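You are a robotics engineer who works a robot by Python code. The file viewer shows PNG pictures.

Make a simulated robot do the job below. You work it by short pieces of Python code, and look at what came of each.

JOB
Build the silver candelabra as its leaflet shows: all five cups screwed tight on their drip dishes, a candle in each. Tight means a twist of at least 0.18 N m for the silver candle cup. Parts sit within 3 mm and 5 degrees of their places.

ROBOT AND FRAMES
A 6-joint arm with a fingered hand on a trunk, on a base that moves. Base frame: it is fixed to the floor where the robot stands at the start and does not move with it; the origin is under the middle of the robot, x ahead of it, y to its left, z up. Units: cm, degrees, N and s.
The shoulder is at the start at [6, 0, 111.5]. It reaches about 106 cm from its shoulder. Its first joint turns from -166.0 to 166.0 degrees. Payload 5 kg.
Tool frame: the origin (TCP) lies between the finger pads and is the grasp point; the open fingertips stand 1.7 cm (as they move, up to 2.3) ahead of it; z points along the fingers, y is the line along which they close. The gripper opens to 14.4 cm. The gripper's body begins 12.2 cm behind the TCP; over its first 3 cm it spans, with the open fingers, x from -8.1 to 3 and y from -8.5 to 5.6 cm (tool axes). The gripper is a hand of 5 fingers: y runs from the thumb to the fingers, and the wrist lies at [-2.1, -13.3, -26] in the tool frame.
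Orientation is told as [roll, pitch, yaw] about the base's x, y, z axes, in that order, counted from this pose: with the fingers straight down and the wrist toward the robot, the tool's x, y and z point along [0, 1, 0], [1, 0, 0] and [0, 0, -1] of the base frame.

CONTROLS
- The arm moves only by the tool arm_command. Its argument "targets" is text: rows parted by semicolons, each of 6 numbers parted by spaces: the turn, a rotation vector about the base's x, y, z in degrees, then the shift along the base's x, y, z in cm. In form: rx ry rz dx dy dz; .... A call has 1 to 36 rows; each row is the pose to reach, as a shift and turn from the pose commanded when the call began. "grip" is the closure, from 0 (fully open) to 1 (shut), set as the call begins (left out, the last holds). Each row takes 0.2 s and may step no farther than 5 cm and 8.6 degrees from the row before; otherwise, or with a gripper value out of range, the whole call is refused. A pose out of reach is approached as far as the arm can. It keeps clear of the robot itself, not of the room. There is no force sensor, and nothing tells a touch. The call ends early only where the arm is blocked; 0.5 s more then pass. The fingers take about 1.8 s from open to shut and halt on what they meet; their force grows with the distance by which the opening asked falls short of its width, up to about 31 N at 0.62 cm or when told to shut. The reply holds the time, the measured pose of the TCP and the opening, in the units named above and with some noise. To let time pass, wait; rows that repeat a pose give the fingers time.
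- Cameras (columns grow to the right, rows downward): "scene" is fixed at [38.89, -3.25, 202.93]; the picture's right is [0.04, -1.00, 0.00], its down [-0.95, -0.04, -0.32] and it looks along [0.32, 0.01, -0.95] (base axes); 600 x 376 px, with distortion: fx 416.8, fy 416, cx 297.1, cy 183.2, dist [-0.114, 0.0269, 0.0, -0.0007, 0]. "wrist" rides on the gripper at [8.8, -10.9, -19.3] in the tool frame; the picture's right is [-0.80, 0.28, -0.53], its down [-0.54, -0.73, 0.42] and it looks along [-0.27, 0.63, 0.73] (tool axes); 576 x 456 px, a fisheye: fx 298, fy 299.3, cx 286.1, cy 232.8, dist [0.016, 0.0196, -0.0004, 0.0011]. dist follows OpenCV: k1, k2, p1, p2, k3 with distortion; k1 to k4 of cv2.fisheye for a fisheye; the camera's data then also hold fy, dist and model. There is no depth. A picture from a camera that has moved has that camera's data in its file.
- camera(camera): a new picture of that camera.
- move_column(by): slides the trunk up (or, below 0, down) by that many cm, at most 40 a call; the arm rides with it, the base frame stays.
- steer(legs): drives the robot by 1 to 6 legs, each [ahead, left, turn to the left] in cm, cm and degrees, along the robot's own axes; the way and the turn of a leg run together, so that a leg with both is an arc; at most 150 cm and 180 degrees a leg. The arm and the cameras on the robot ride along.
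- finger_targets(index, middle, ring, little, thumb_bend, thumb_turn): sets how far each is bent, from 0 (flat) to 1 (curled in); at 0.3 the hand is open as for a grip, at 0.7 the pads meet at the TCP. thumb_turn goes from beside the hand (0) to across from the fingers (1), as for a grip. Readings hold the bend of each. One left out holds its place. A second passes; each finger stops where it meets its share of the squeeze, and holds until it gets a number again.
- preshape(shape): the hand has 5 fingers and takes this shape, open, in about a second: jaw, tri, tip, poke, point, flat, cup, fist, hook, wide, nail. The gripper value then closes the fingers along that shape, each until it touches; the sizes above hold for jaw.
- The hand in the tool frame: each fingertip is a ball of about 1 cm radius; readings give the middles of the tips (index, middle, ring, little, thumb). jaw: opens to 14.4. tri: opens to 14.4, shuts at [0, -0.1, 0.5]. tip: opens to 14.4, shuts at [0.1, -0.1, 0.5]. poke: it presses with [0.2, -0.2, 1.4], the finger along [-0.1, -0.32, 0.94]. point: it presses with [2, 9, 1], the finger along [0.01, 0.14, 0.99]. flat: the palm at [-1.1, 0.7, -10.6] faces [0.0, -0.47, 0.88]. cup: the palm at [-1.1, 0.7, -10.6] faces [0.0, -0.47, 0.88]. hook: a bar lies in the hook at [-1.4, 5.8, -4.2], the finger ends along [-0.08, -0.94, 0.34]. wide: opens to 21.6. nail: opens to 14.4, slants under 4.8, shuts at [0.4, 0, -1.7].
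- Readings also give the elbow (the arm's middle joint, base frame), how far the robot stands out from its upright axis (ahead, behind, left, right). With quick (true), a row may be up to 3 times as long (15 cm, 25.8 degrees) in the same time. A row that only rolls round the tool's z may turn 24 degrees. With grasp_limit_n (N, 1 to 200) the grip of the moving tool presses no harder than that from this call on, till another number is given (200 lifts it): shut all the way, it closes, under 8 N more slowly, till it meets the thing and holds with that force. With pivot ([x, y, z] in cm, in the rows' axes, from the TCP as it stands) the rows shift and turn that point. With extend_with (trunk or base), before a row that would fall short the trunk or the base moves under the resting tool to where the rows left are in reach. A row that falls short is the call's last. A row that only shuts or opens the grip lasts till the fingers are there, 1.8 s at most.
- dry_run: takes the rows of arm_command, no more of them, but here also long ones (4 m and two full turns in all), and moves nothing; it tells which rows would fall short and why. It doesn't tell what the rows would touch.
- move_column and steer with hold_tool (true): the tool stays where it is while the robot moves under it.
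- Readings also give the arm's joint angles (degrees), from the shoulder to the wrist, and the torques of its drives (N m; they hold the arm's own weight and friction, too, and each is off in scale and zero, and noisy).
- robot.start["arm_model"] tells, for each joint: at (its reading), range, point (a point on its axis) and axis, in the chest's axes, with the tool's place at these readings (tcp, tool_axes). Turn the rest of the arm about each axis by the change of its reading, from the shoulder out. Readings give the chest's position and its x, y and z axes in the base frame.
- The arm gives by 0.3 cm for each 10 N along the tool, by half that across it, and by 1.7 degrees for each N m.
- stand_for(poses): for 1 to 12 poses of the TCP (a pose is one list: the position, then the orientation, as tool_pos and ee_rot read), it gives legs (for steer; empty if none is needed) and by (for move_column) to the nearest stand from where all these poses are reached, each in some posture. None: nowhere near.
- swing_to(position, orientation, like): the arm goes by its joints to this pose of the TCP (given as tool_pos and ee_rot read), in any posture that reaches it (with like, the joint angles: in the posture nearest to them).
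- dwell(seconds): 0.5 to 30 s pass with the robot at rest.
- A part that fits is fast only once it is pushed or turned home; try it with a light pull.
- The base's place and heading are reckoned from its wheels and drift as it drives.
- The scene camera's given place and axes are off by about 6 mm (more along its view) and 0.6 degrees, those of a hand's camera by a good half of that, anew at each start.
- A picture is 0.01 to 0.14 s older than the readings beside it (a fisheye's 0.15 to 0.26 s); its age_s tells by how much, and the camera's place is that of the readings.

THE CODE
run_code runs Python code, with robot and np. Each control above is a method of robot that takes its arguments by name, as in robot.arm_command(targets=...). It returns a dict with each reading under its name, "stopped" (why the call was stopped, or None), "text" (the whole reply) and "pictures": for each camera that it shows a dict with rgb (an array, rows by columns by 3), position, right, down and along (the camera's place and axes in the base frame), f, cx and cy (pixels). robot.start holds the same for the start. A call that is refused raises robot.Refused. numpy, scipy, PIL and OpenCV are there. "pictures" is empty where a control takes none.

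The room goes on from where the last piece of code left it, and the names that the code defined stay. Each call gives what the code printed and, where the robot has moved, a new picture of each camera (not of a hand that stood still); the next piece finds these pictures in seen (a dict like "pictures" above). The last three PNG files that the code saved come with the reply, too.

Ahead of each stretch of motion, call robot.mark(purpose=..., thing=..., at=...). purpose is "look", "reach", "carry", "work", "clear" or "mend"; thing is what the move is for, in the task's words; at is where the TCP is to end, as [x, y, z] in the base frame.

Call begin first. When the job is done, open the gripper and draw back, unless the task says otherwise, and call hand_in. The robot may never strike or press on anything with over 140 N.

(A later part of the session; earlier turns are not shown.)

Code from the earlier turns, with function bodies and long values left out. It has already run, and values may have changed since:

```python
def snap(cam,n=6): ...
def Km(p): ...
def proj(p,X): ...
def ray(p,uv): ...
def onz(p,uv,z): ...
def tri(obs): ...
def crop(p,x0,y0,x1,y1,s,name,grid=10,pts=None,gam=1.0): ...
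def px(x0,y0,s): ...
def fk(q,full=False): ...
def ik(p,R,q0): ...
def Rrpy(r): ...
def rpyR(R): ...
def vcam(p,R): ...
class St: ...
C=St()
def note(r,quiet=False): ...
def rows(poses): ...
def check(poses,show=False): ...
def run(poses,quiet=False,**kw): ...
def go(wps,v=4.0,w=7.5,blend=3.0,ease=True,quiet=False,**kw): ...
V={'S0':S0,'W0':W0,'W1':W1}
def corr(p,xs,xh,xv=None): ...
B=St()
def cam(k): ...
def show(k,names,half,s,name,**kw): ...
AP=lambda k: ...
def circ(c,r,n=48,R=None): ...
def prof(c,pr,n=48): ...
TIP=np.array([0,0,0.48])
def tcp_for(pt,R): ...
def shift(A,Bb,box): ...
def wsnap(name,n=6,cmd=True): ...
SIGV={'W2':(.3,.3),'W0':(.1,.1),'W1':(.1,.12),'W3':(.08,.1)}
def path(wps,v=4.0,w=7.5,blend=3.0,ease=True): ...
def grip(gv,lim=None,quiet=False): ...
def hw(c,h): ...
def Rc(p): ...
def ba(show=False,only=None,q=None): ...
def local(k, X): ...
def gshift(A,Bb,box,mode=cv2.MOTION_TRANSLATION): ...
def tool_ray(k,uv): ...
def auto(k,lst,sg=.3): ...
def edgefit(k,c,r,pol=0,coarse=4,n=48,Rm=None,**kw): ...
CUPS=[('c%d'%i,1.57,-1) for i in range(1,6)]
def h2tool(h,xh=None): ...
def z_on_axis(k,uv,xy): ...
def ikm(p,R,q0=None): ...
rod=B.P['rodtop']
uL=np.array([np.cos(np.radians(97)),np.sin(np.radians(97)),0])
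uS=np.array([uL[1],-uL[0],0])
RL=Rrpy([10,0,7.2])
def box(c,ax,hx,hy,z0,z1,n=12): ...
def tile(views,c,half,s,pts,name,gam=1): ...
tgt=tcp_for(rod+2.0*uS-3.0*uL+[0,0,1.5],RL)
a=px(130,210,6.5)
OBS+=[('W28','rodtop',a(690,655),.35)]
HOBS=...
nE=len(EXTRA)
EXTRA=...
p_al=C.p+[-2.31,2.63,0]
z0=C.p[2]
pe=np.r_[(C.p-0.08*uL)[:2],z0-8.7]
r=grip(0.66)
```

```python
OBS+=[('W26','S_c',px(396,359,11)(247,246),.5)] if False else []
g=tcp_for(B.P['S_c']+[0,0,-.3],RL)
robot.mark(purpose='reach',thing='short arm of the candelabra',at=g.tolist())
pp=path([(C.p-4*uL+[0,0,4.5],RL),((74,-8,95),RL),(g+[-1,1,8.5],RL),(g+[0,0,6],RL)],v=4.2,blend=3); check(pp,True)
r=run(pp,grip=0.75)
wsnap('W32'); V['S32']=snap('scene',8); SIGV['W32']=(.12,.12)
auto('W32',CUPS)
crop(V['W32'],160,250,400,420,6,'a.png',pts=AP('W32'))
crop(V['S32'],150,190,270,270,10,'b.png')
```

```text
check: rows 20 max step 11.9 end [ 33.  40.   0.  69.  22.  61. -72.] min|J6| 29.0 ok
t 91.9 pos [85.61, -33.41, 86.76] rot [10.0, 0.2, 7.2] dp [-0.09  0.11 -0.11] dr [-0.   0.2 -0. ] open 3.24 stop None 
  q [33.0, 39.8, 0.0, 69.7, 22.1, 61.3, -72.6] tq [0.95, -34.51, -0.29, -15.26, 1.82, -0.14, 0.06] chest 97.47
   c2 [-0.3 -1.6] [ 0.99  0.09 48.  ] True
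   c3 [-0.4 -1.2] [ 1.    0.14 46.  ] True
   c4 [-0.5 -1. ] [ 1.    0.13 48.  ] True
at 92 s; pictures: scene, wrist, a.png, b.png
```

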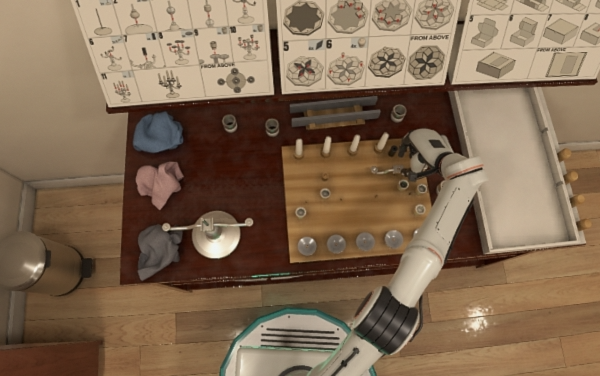

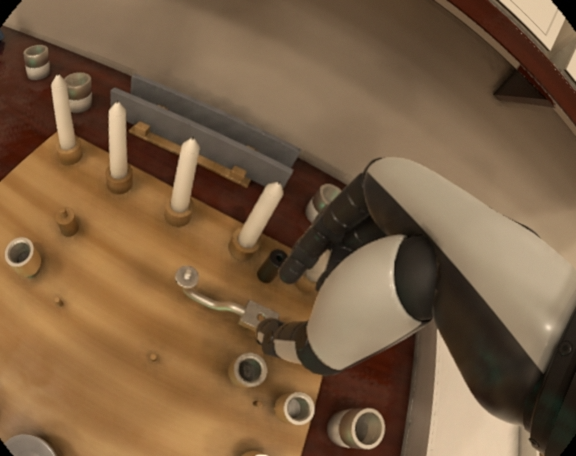

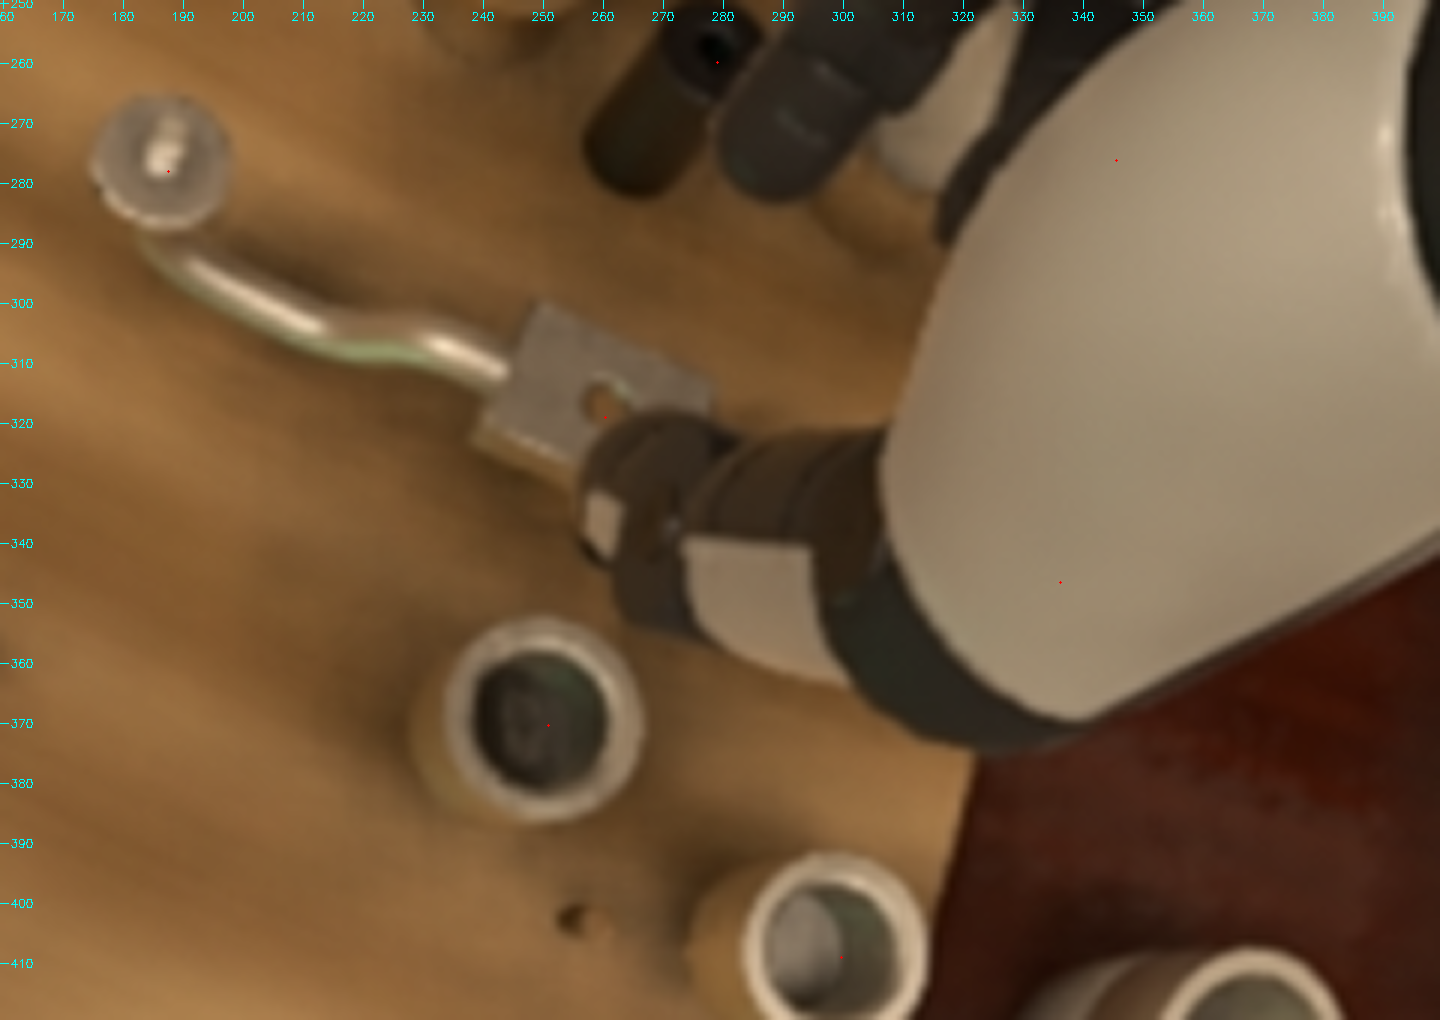

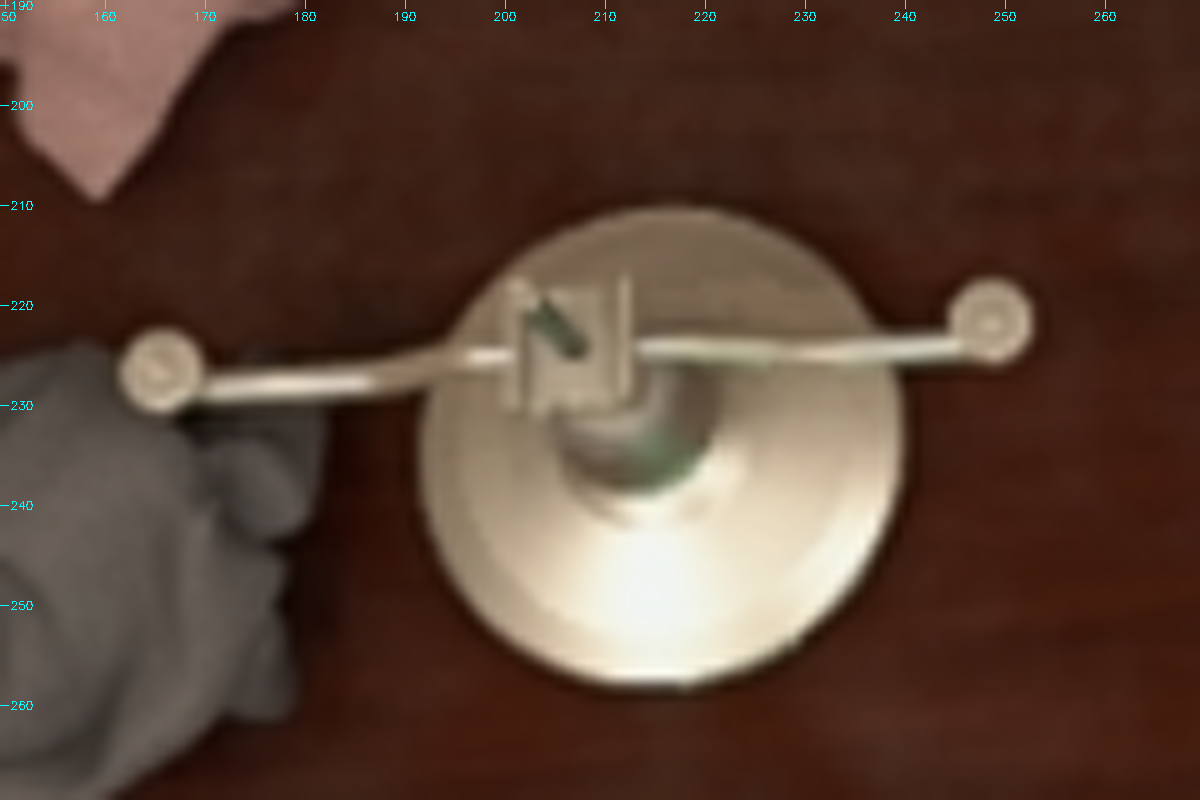

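```python
a=px(160,250,6)
u26=proj(cam('W26'),B.P['S_c'])[0].astype(int)-22
OBS+=[('W32','S_c',a(605,401),.4),('W32','S_l',a(163,163),.4),('W32','blk',a(712,48),.6),('W26','S_c',px(u26[0],u26[1],11)(248,246),.4)]
EXTRA+=[lambda P,H,c:((P['S_l']+P['S_r'])[:2]/2-P['S_c'][:2])/.06, lambda P,H,c:(P['S_l'][2]-P['S_r'][2])/.15]
ba(only=['S_c','S_l','S_r','blk','c3']); print(B.xv['W32'].round(2))
d=B.P['S_l']-B.P['S_r']; print('short dir',np.degrees(np.arctan2(d[1],d[0])))
def long_ends(k,z=90.35):
    out=[]
    for s in (1,-1):
        u=edgefit(k,np.r_[(B.P['rodtop']+s*11.5*uL)[:2],z],1.1,-1,coarse=3); out.append(onz(cam(k),u[0],z))
    d=out[0]-out[1]; print('ends',np.round(out,2).tolist(),'mid',((out[0]+out[1])/2).round(2),'dir',np.degrees(np.arctan2(d[1],d[0])).round(2),np.linalg.norm(d).round(2)); return out
long_ends('S32')
sc_l=local('W32',B.P['S_c']); print(sc_l)
g=tcp_for((sc_l+B.P['S_c'])/2+[0.08,0,-0.33],RL)
r=go([(g+[0,0,3],RL),(g,RL)],v=[2.2,1.5],blend=1.5); print(r['fingertips'])
wsnap('W33'); SIGV['W33']=(.12,.12); auto('W33',CUPS)
tile(['W33'],B.P['S_c'],60,8,np.vstack([box(B.P['S_c'],97.5,1.6,1.15,0,-1.2),V['W33']['tp']+V['W33']['tR']@TIP+[0,0,.33]]),'a.png')
```

```text
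xs [ 0.15 -0.    0.5  -0.21  0.13 -0.59] xh [-0.07 -0.1   0.1   0.1   0.03  0.11] sd [0.08 0.11 0.14 0.08 0.08 0.07] rms 0.38
S_c [ 85.86 -33.45  80.58] [0.11 0.1  0.2 ]
S_l [ 84.75 -25.57  81.62] [0.12 0.09 0.21]
S_r [ 86.91 -41.43  81.58] [0.14 0.12 0.21]
blk [ 92.28 -32.04  81.39] [0.17 0.11 0.24]
c3 [ 80.83 -34.92  80.59] [0.1  0.1  0.19]
[-0.05 -0.09 -0.05 -0.02  0.04 -0.01]
short dir 97.77420799570062
ends [[61.45, 33.54, 90.35], [64.16, 10.68, 90.35]] mid [62.81 22.11 90.35] dir 96.75 23.02
[ 85.95052148 -33.38324862  80.72554833]
t 94.0 pos [85.89, -33.44, 80.79] rot [10.0, 0.2, 7.2] dp [-0.1   0.06 -0.  ] dr [-0.   0.2 -0. ] open 3.93 stop None 
  q [32.9, 43.5, 0.0, 72.4, 27.3, 55.4, -76.1] tq [1.56, -35.07, -0.01, -14.08, 1.83, -0.02, -0.02] chest 97.47
[[0.12, 2.68, 0.56], [-1.16, -0.53, -6.72], [-3.56, -1.05, -7.93], [-5.11, -1.15, -8.8], [0.02, -3.0, 0.32]]
   c3 [1.2 5.5] [ 1.    0.15 34.  ] False
   c4 [ 1.1 -1.3] [ 0.99  0.15 48.  ] True
at 94 s; pictures: scene, wrist, a.png
```

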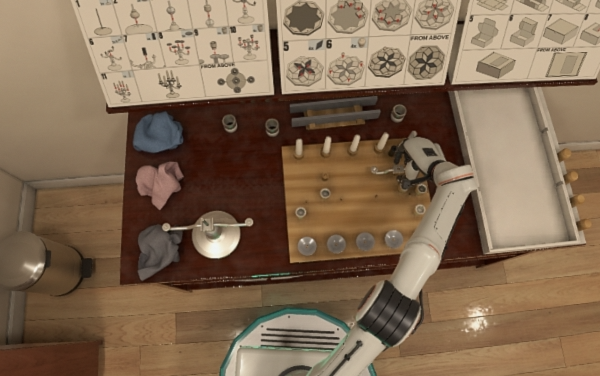

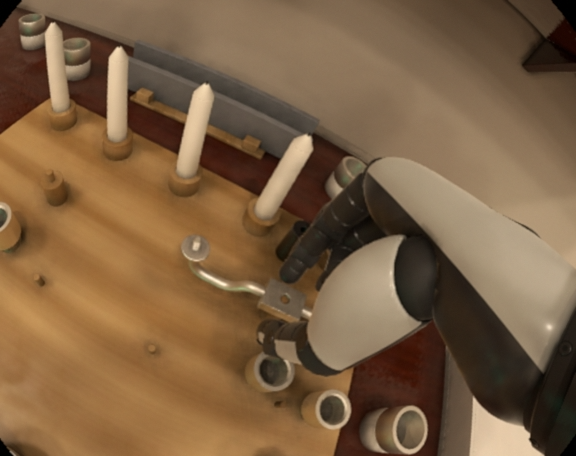

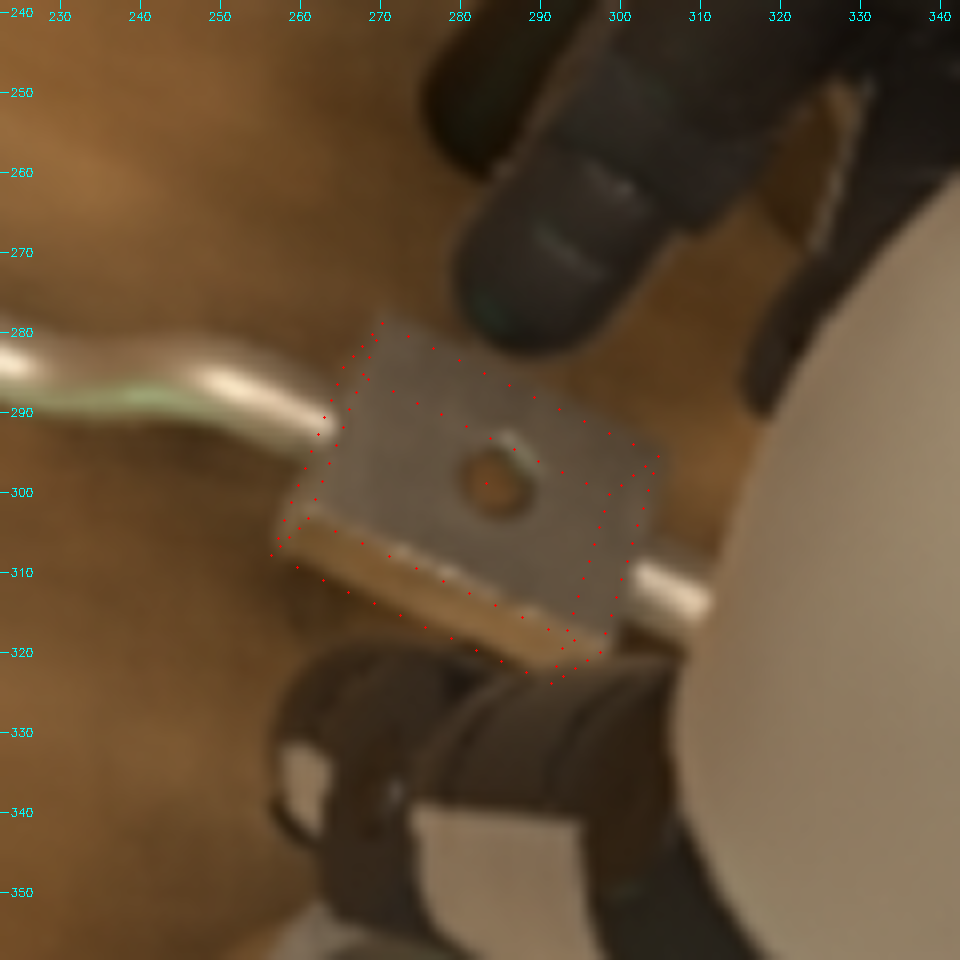

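```python
CUPS=[c for c in CUPS if c[0]!='c3']
OBS+=[('W33','S_c',px(223,238,8)(497,481),.35)]
u33=edgefit('W33',B.P['S_l'],1.1,0); print(u33); OBS+=[('W33','S_l',tuple(u33[0]),.4)]
r=grip(1.0,20); print(r['fingertips'])
wsnap('W34'); print(gshift(V['W33'],V['W34'],(262,282,302,312)),edgefit('W34',B.P['S_l'],1.1,0))
robot.mark(purpose='carry',thing='short arm of the candelabra',at=[62.9,22.2,91.8])
RS=Rrpy([10,0,96.3])
tgt=tcp_for(rod+3.2*uS-2.4*uL+[0,0,1.75],RS)
pp=path([(C.p+[0,0,2],RL),(C.p+[-2,1,9],RL),((73,-6,99),Rrpy([10,0,55])),(tgt+1.5*uS-2*uL,RS),(tgt,RS)],v=[1,3,4,4,4],blend=2); check(pp,True)
r=run(pp); print(r['fingertips'])
wsnap('W35'); V['S35']=snap('scene',6)
crop(V['W35'],130,200,340,380,6.5,'a.png',pts=AP('W35'))
crop(V['S35'],150,160,270,270,9,'b.png')
```

```text
(array([194.98961964, 247.95729931]), np.float64(0.9555537382396478), np.float64(0.16366740707439753), 27)
t 95.7 pos [85.93, -33.43, 80.78] rot [10.0, 0.1, 7.2] dp [-0.06  0.07 -0.01] dr [-0.   0.1 -0. ] open 2.0 stop None 
  q [32.9, 43.5, 0.0, 72.5, 27.5, 55.4, -76.2] tq [1.13, -35.72, 0.1, -13.86, 1.61, 0.11, -0.04] chest 97.47
[[-0.01, 1.8, 0.61], [-1.2, -0.52, -7.57], [-3.49, -0.96, -8.46], [-5.12, -1.01, -9.37], [-0.08, -2.04, 0.37]]
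Traceback (most recent call last):
  File "code61", line 6, in <module>
    wsnap('W34'); print(gshift(V['W33'],V['W34'],(262,282,302,312)),edgefit('W34',B.P['S_l'],1.1,0))
                        ~~~~~~^^^^^^^^^^^^^^^^^^^^^^^^^^^^^^^^^^^^^
  File "code36", line 6, in gshift
    M=np.eye(2,3,dtype=np.float32); cc,M=cv2.findTransformECC(pre(A),pre(Bb),M,mode,(3,100,1e-6),None,1); return M[:,2].round(2),round(cc,2)
                                         ~~~~~~~~~~~~~~~~~~~~^^^^^^^^^^^^^^^^^^^^^^^^^^^^^^^^^^^^^^^^^^^
cv2.error: OpenCV(4.12.0) /io/opencv/modules/video/src/ecc.cpp:589: error: (-7:Iterations do not converge) The algorithm stopped before its convergence. The correlation is going to be minimized. Images may be uncorrelated or non-overlapped in function 'findTransformECC'
at 96 s; pictures: scene, wrist
```

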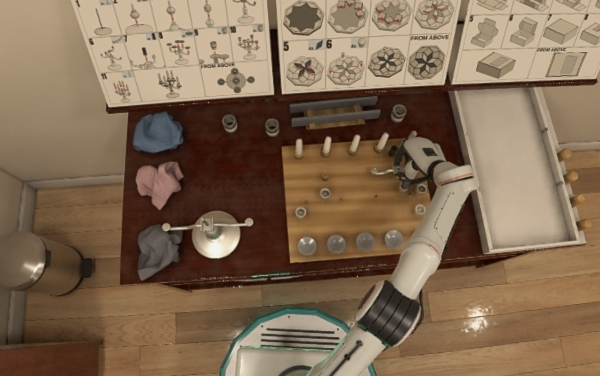

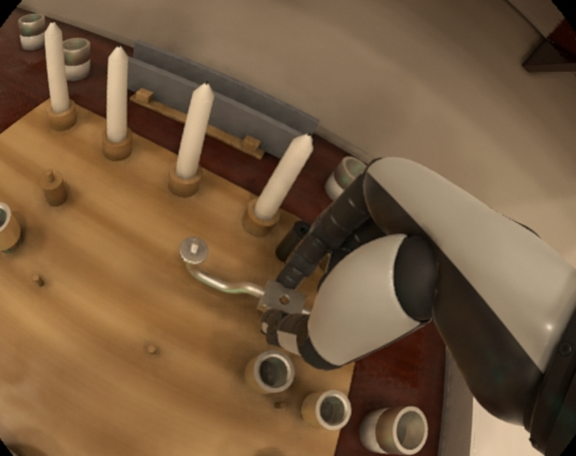

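```python
_gshift=gshift
def gshift(*a,**k):
    try: return _gshift(*a,**k)
    except Exception as e: return None
robot.mark(purpose='carry',thing='short arm of the candelabra',at=[62.9,22.2,91.8])
RS=Rrpy([10,0,95.5])
tgt=tcp_for(rod+3.2*uS-2.4*uL+[0,0,1.75],RS)
pp=path([(C.p+[0,0,2],RL),(C.p+[-2,1,9],RL),((73,-6,99),Rrpy([10,0,55])),(tgt+1.5*uS-2*uL,RS),(tgt,RS)],v=[1,3,4,4,4],blend=2); check(pp,True)
r=run(pp); print(r['fingertips'])
wsnap('W35'); V['S35']=snap('scene',6)
crop(V['W35'],130,200,340,380,6.5,'a.png',pts=AP('W35'))
crop(V['S35'],150,160,270,270,9,'b.png')
crop(V['W34'],130,200,340,380,6.5,'c.png',pts=AP('W34'))
```

```text
check: rows 23 max step 5.3 end [ -13.   22.    0.   79.    7.  102. -116.] min|J6| 56.0 ok
t 101.2 pos [66.39, 20.33, 99.32] rot [10.0, 0.3, 95.5] dp [-0.02  0.11 -0.11] dr [-0.3 -0.  -0. ] open 1.95 stop None 
  q [-13.7, 21.6, 0.0, 79.7, 6.6, 101.2, -115.8] tq [0.94, -26.77, -0.47, -14.96, 2.62, 1.73, 0.02] chest 97.47
[[-0.01, 1.8, 0.61], [-1.2, -0.32, -8.44], [-3.6, -0.56, -9.29], [-5.33, -0.83, -9.98], [0.09, -2.12, 0.38]]
at 101 s; pictures: scene, wrist, a.png, b.png, c.png
```

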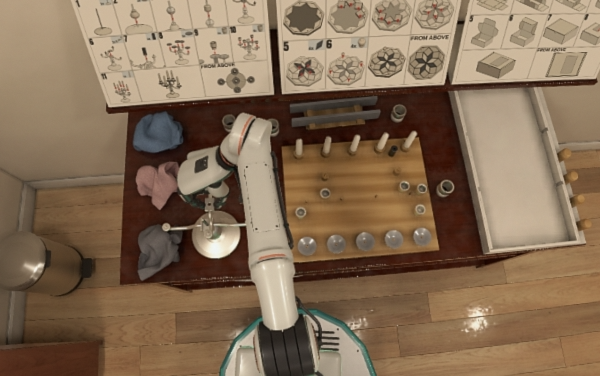

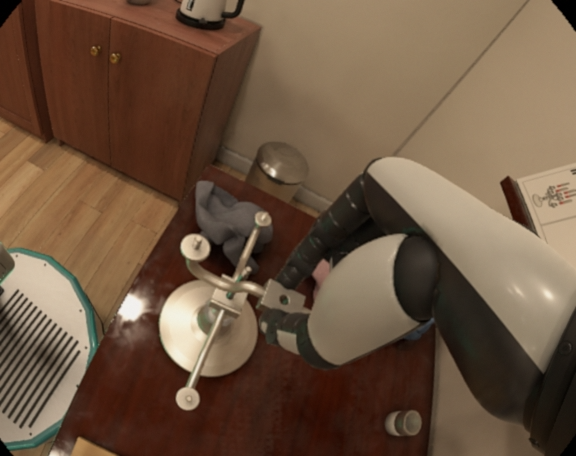

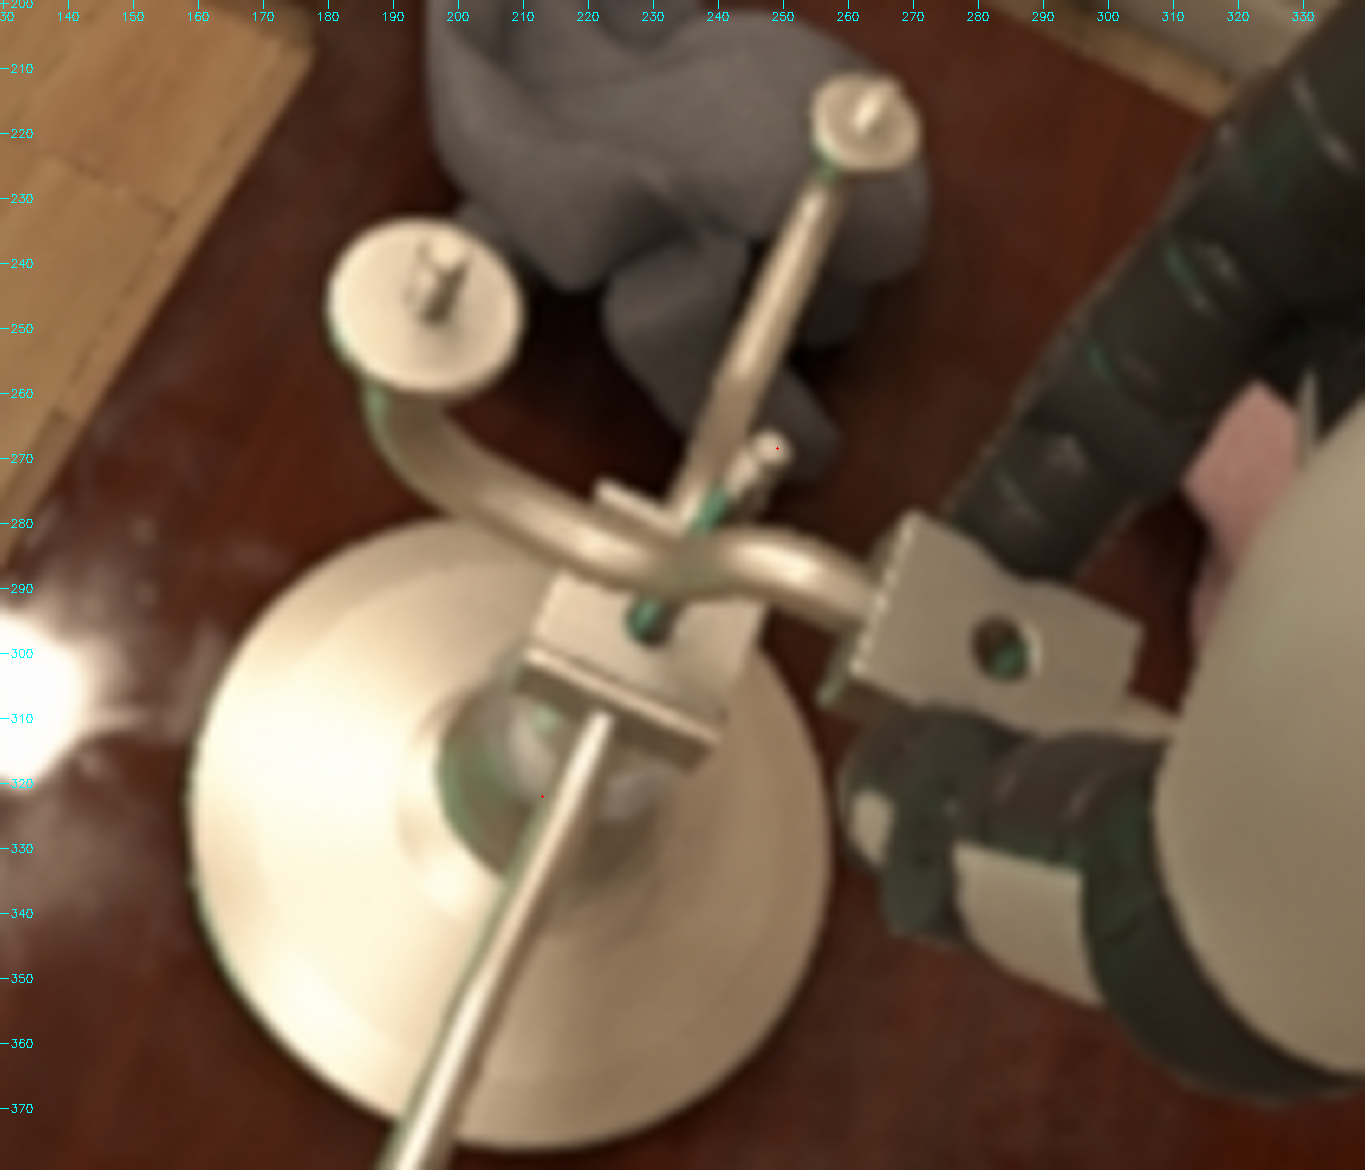

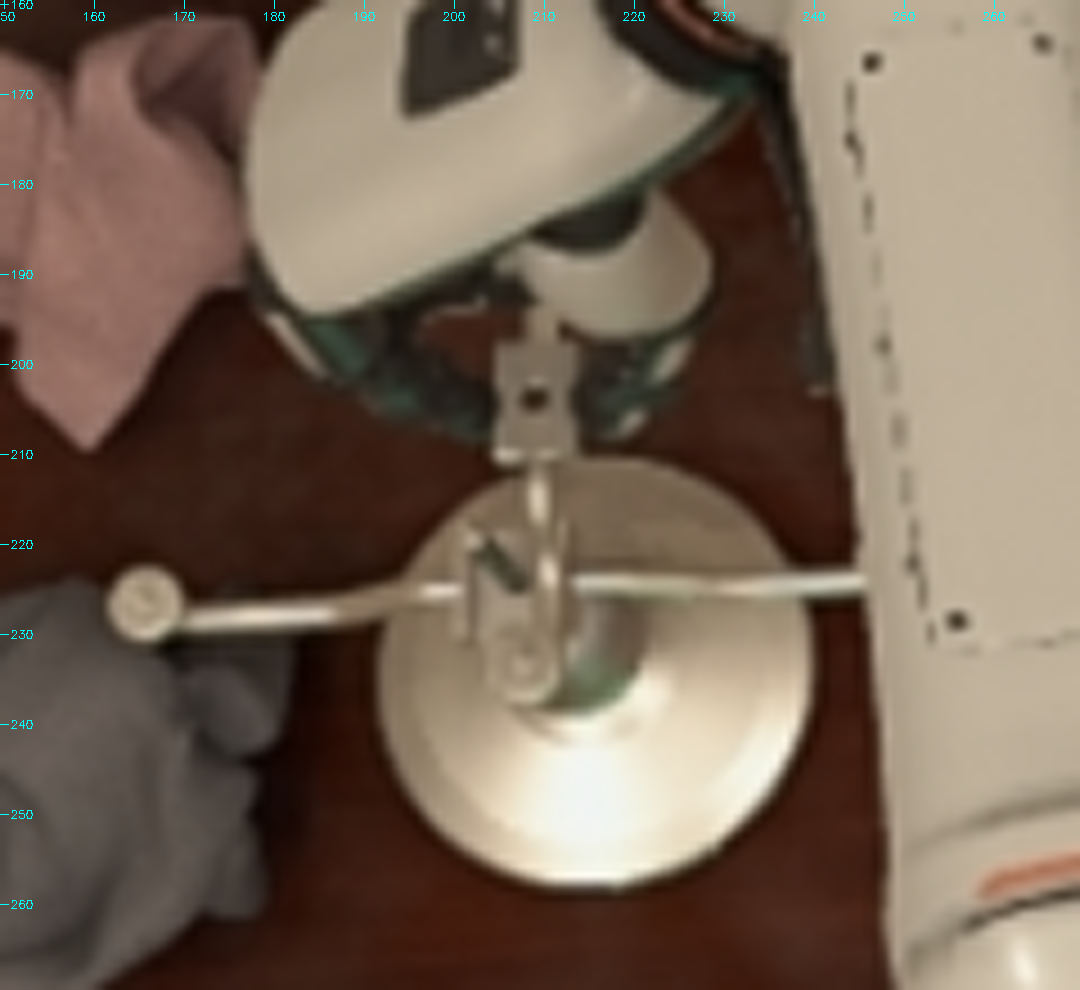

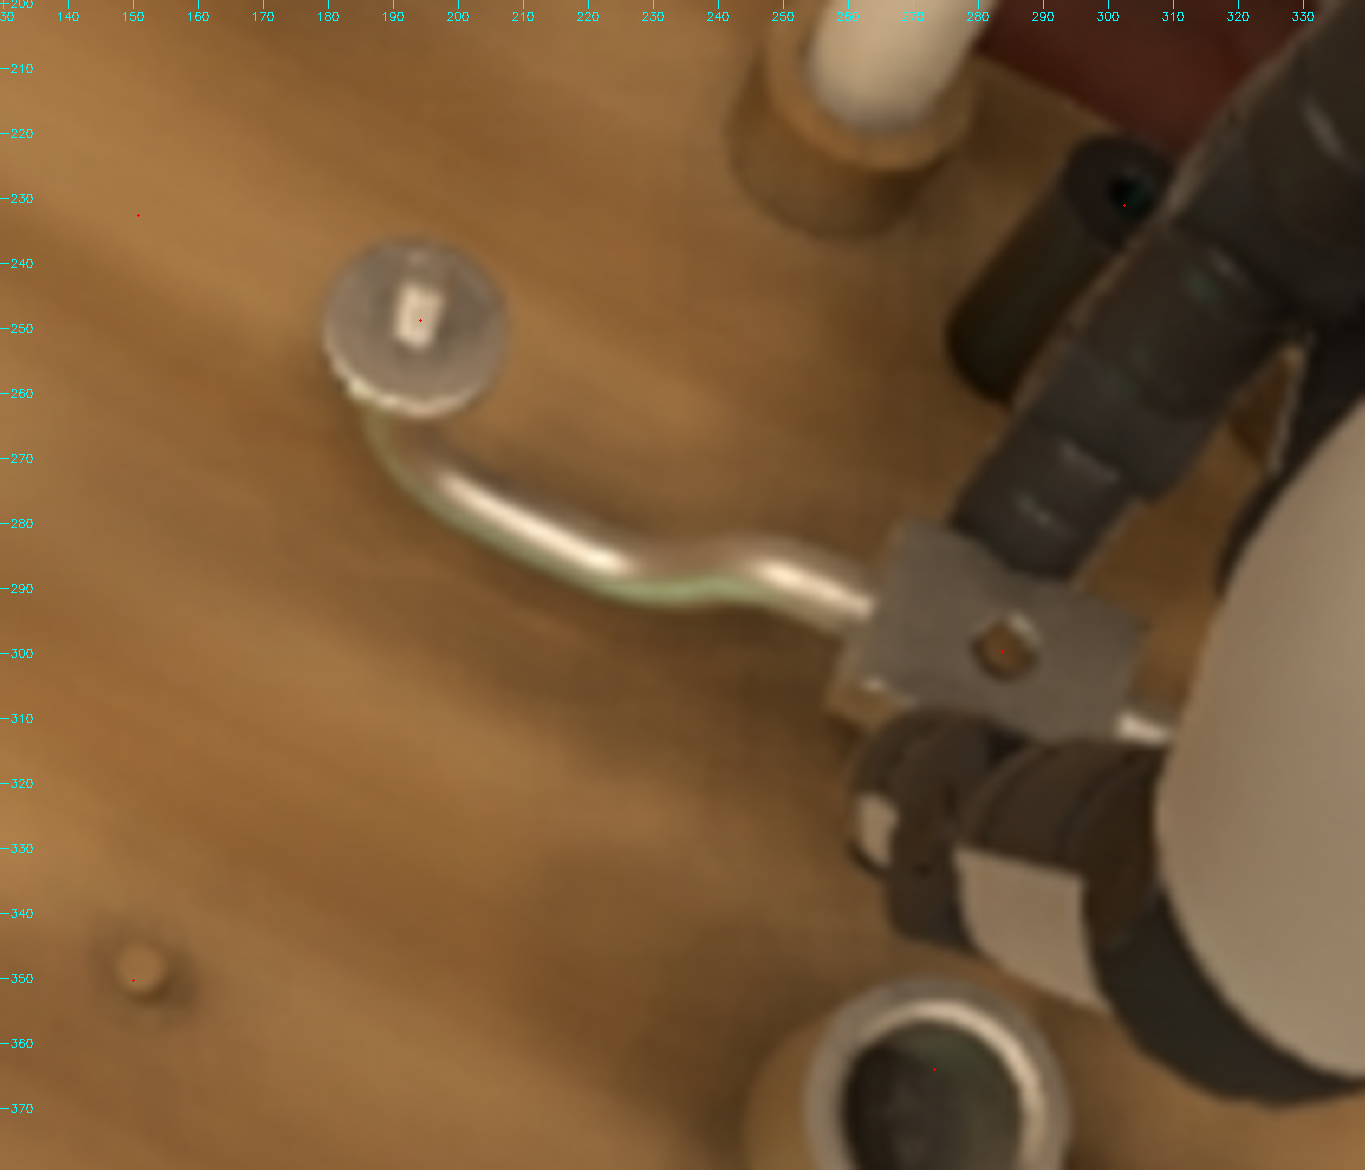

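```python
a=px(130,200,6.5); b=px(150,160,9); SIGV['W35']=(.15,.15)
c35=cam('W35')
OBS+=[('W35','rodtop',a(770,448),.35)]
for n,s in(('A_l',1),('A_r',-1)):
    X=np.r_[(B.P['rodtop']+s*11.5*uL)[:2],90.35]
    for k in ['W35','S32']+(['W31'] if s==1 else []):
        u=edgefit(k,X,1.1,-1); print(n,k,u); OBS.append((k,n,tuple(u[0]),.35))
OBS+=[('W31','rodtop',px(130,200,6)(1172,357),.6)]; SIGV['W31']=(.15,.15)
B.H['Sc']=Rc(cam('W33')).T@(B.P['S_c']-cam('W33')['position'])
uc=edgefit('W35',hw(c35,B.H['Sc']),.4,0,coarse=2); print(uc)
HOBS+=[('Sc','W35','W35',(284.0,299.5),.3),('Sc','W35','S35',b(535,398),.25)]
EXTRA+=[lambda P,H,c:(hw(c['W33'],H['Sc'])[2]-P['S_c'][2])/.1]
dv=ba(only=['rodtop','A_l','A_r'],q=lambda P,H,c:P['rodtop']-hw(c['W35'],H['Sc']))
hub=hw(cam('W35'),B.H['Sc']); print(B.xv['W35'].round(2),h2tool(B.H['Sc']).round(2),hub)
d=B.P['A_l']-B.P['A_r']; print('long',np.degrees(np.arctan2(d[1],d[0])))
ue=edgefit('W35',onz(cam('W35'),a(425,310),hub[2]+1),1.1,-1); us=edgefit('S35',onz(cam('S35'),b(522,667),hub[2]+1),1.1,-1,coarse=1); print(ue,us)
for dz in (.6,.8,1.0,1.2,1.4):
    e=onz(cam('W35'),ue[0],hub[2]+dz)-hub; e2=onz(cam('S35'),us[0],hub[2]+dz)-hub; print(dz,np.degrees(np.arctan2(e[1],e[0])).round(1),np.hypot(*e[:2]).round(2),np.degrees(np.arctan2(e2[1],e2[0])).round(1),np.hypot(*e2[:2]).round(2))
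```

```text
A_l W35 (array([262.75544582, 218.31322023]), np.float64(1.0194966305510689), np.float64(0.1995442295171267), 48)
A_l S32 (array([165.66284901, 226.59159439]), np.float64(1.0296212275467356), np.float64(0.09097764802239314), 48)
A_l W31 (array([154.3146258 , 230.00647307]), np.float64(1.0259745694940463), np.float64(0.188392484543277), 48)
A_r W35 (array([187.30921038, 398.12598478]), np.float64(1.0030871965176849), np.float64(0.11424697765313241), 46)
A_r S32 (array([248.51373546, 221.65502933]), np.float64(1.0479615472405828), np.float64(0.10921899117814675), 46)
(array([283.47444772, 299.57222044]), np.float64(0.9947695761515499), np.float64(0.2079986386900598), 48)
xs [ 0.11 -0.1   0.48 -0.24  0.15 -0.58] xh [-0.07 -0.1   0.07  0.11  0.04  0.11] sd [0.07 0.1  0.13 0.08 0.07 0.07] rms 0.39
rodtop [62.83 22.19 97.24] [0.07 0.07 0.17]
A_l [61.43 33.48 90.46] [0.1  0.13 0.24]
A_r [64.09 10.62 90.71] [0.12 0.1  0.73]
query [-3.587  1.964 -2.105] sd [0.048 0.087 0.162]
[ 0.02  0.02  0.01  0.05 -0.01 -0.12] [ 0.04 -0.09  0.03] [66.41730319 20.2224617  99.34574552]
long 96.63882755561434
(array([194.90355029, 246.3948393 ]), np.float64(1.0049190785550561), np.float64(0.1708476272300895), 48) (array([207.61793327, 233.56745148]), np.float64(0.9539171358627767), np.float64(0.19805935355117862), 36)
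0.6 -176.9 8.02 -174.8 8.03
0.8 -176.1 7.99 -174.5 8.07
1.0 -175.3 7.97 -174.2 8.11
1.2 -174.5 7.94 -173.9 8.15
1.4 -173.7 7.91 -173.6 8.2
at 101 s; pictures: none, as the robot has not moved
```

```python
RS=Rrpy([10,0,96.5])
p_al=C.p+[-3.59,1.96,0]; z0=C.p[2]
r=go([(p_al,RS),(p_al+[0,0,-1.9],RS)],v=[2,0.55],blend=0)
wsnap('W36'); V['S36']=snap('scene',6)
print(gshift(V['W35'],V['W36'],(268,280,305,310)),gshift(V['W35'],V['W36'],(182,234,208,260)),r['fingertips'])
crop(V['W36'],160,200,340,380,6.5,'a.png',pts=AP('W36'))
crop(V['S36'],150,180,270,270,9,'b.png')
```

```text
t 103.2 pos [62.84, 22.19, 97.52] rot [10.2, 0.5, 96.4] dp [ 0.02  0.01 -0.01] dr [-0.5  0.1 -0.1] open 1.95 stop None 
  q [-16.6, 17.4, 0.0, 88.1, 9.8, 95.2, -114.0] tq [1.1, -26.24, 0.03, -13.98, 2.65, 1.69, 0.07] chest 97.47
(array([-0.44, -0.3 ], dtype=float32), 0.88) (array([-0.28,  0.56], dtype=float32), 0.92) [[-0.01, 1.8, 0.61], [-1.2, -0.32, -8.44], [-3.6, -0.56, -9.29], [-5.33, -0.83, -9.98], [0.09, -2.12, 0.38]]
at 103 s; pictures: scene, wrist, a.png, b.png
```

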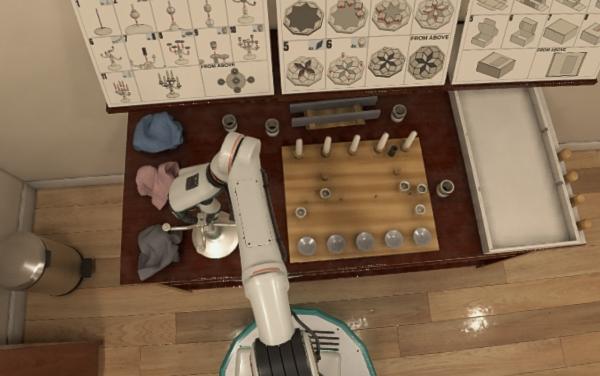

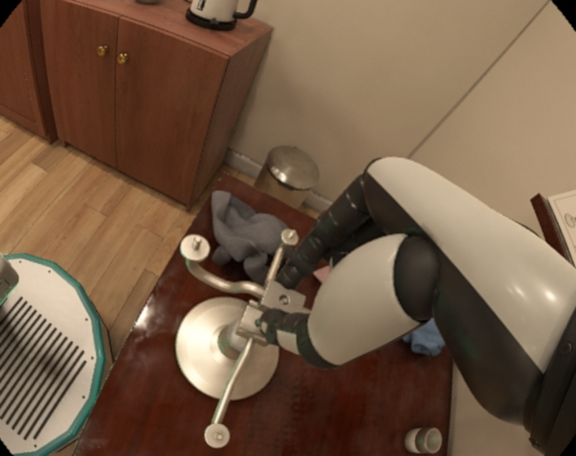

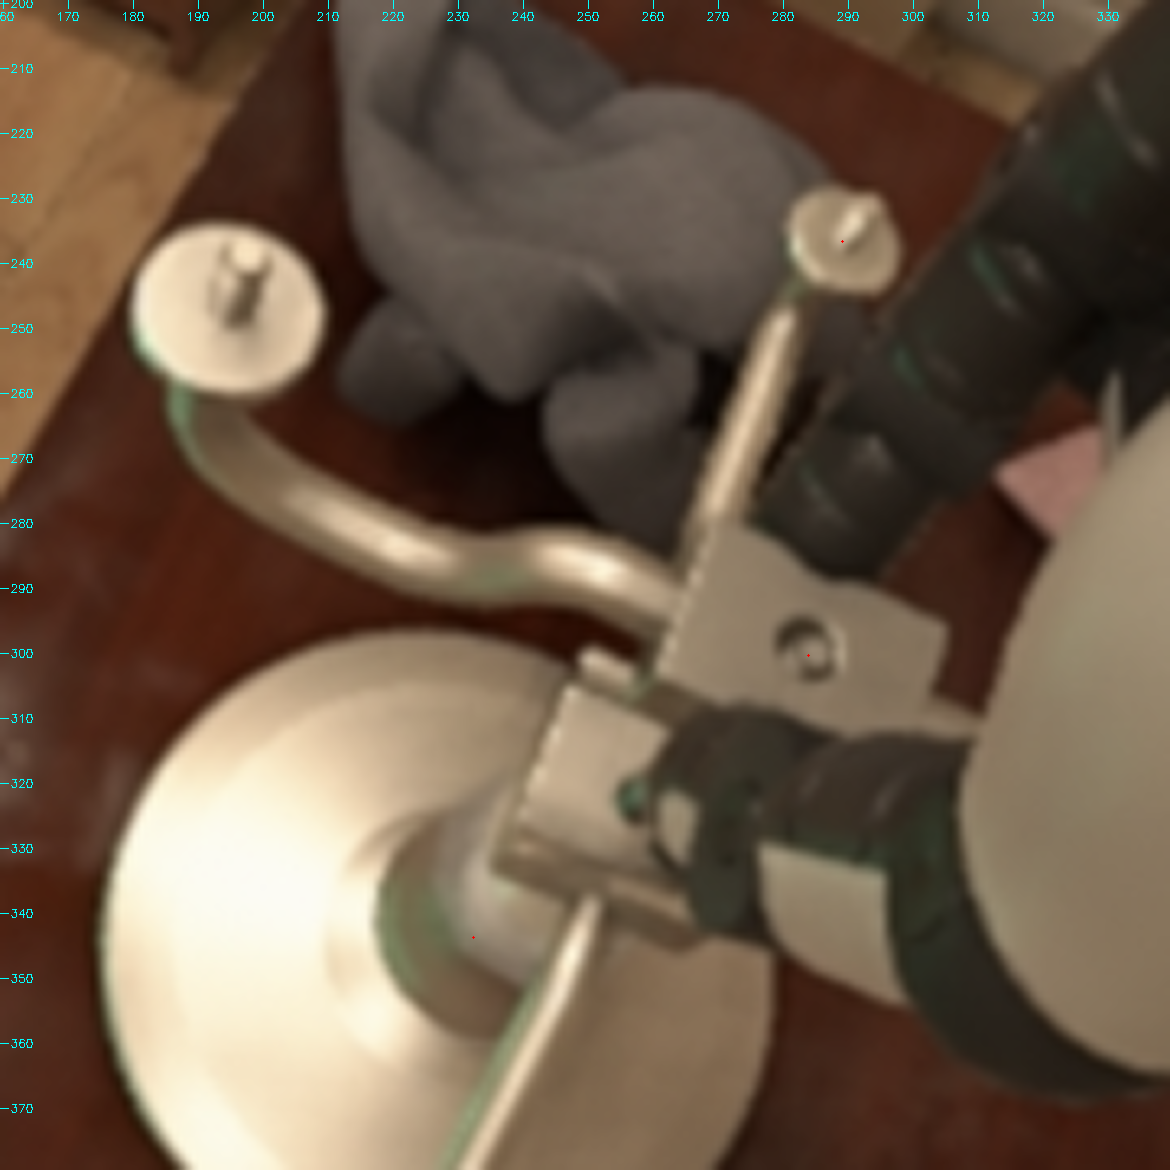

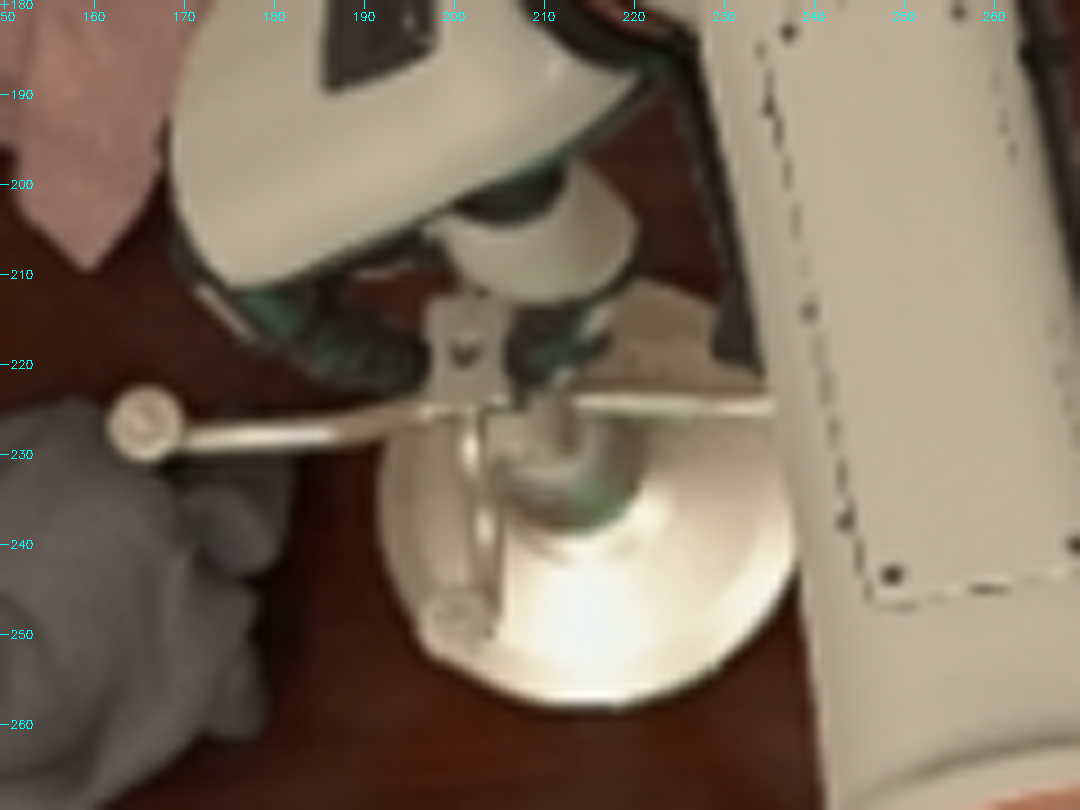

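```python
pe=np.r_[C.p[:2],z0-7.3]
r=go([(pe+[0,0,1],RS),(pe,RS)],v=[1.5,.6],blend=0); print(r['fingertips'])
wsnap('W37')
crop(V['W37'],160,170,345,380,5.5,'a.png',pts=AP('W37'))
robot.mark(purpose='clear',thing='short arm of the candelabra',at=(C.p+[4,0,8]).tolist())
r=grip(0.70)
wsnap('W38'); V['S38']=snap('scene',6)
crop(V['W38'],160,170,345,380,5.5,'b.png',pts=AP('W38'))
crop(V['W38'],245,255,325,345,12,'c.png',pts=proj(cam('W38'),box(np.r_[B.P['rodtop'][:2],91.65],186.6,1.6,1.15,0,-1.2)))
```

```text
t 105.1 pos [62.53, 22.21, 92.23] rot [10.2, 0.5, 96.4] dp [-0.29  0.03  0.1 ] dr [-0.5  0.1 -0.1] open 1.95 stop None 
  q [-16.7, 19.3, 0.0, 92.9, 13.7, 88.3, -115.6] tq [0.17, -24.81, 0.04, -11.57, 2.02, 1.95, 0.11] chest 97.48
[[-0.01, 1.8, 0.61], [-1.2, -0.32, -8.44], [-3.6, -0.56, -9.29], [-5.33, -0.83, -9.98], [0.04, -2.08, 0.34]]
t 107.0 pos [62.46, 22.2, 92.04] rot [10.2, 0.5, 96.4] dp [-0.36  0.02 -0.09] dr [-0.5  0.1 -0.1] open 4.5 stop None 
  q [-16.6, 19.3, 0.0, 93.2, 13.7, 88.1, -115.7] tq [1.18, -25.2, 0.16, -13.55, 2.33, 1.35, 0.02] chest 97.47
at 107 s; pictures: scene, wrist, a.png, b.png, c.png
```

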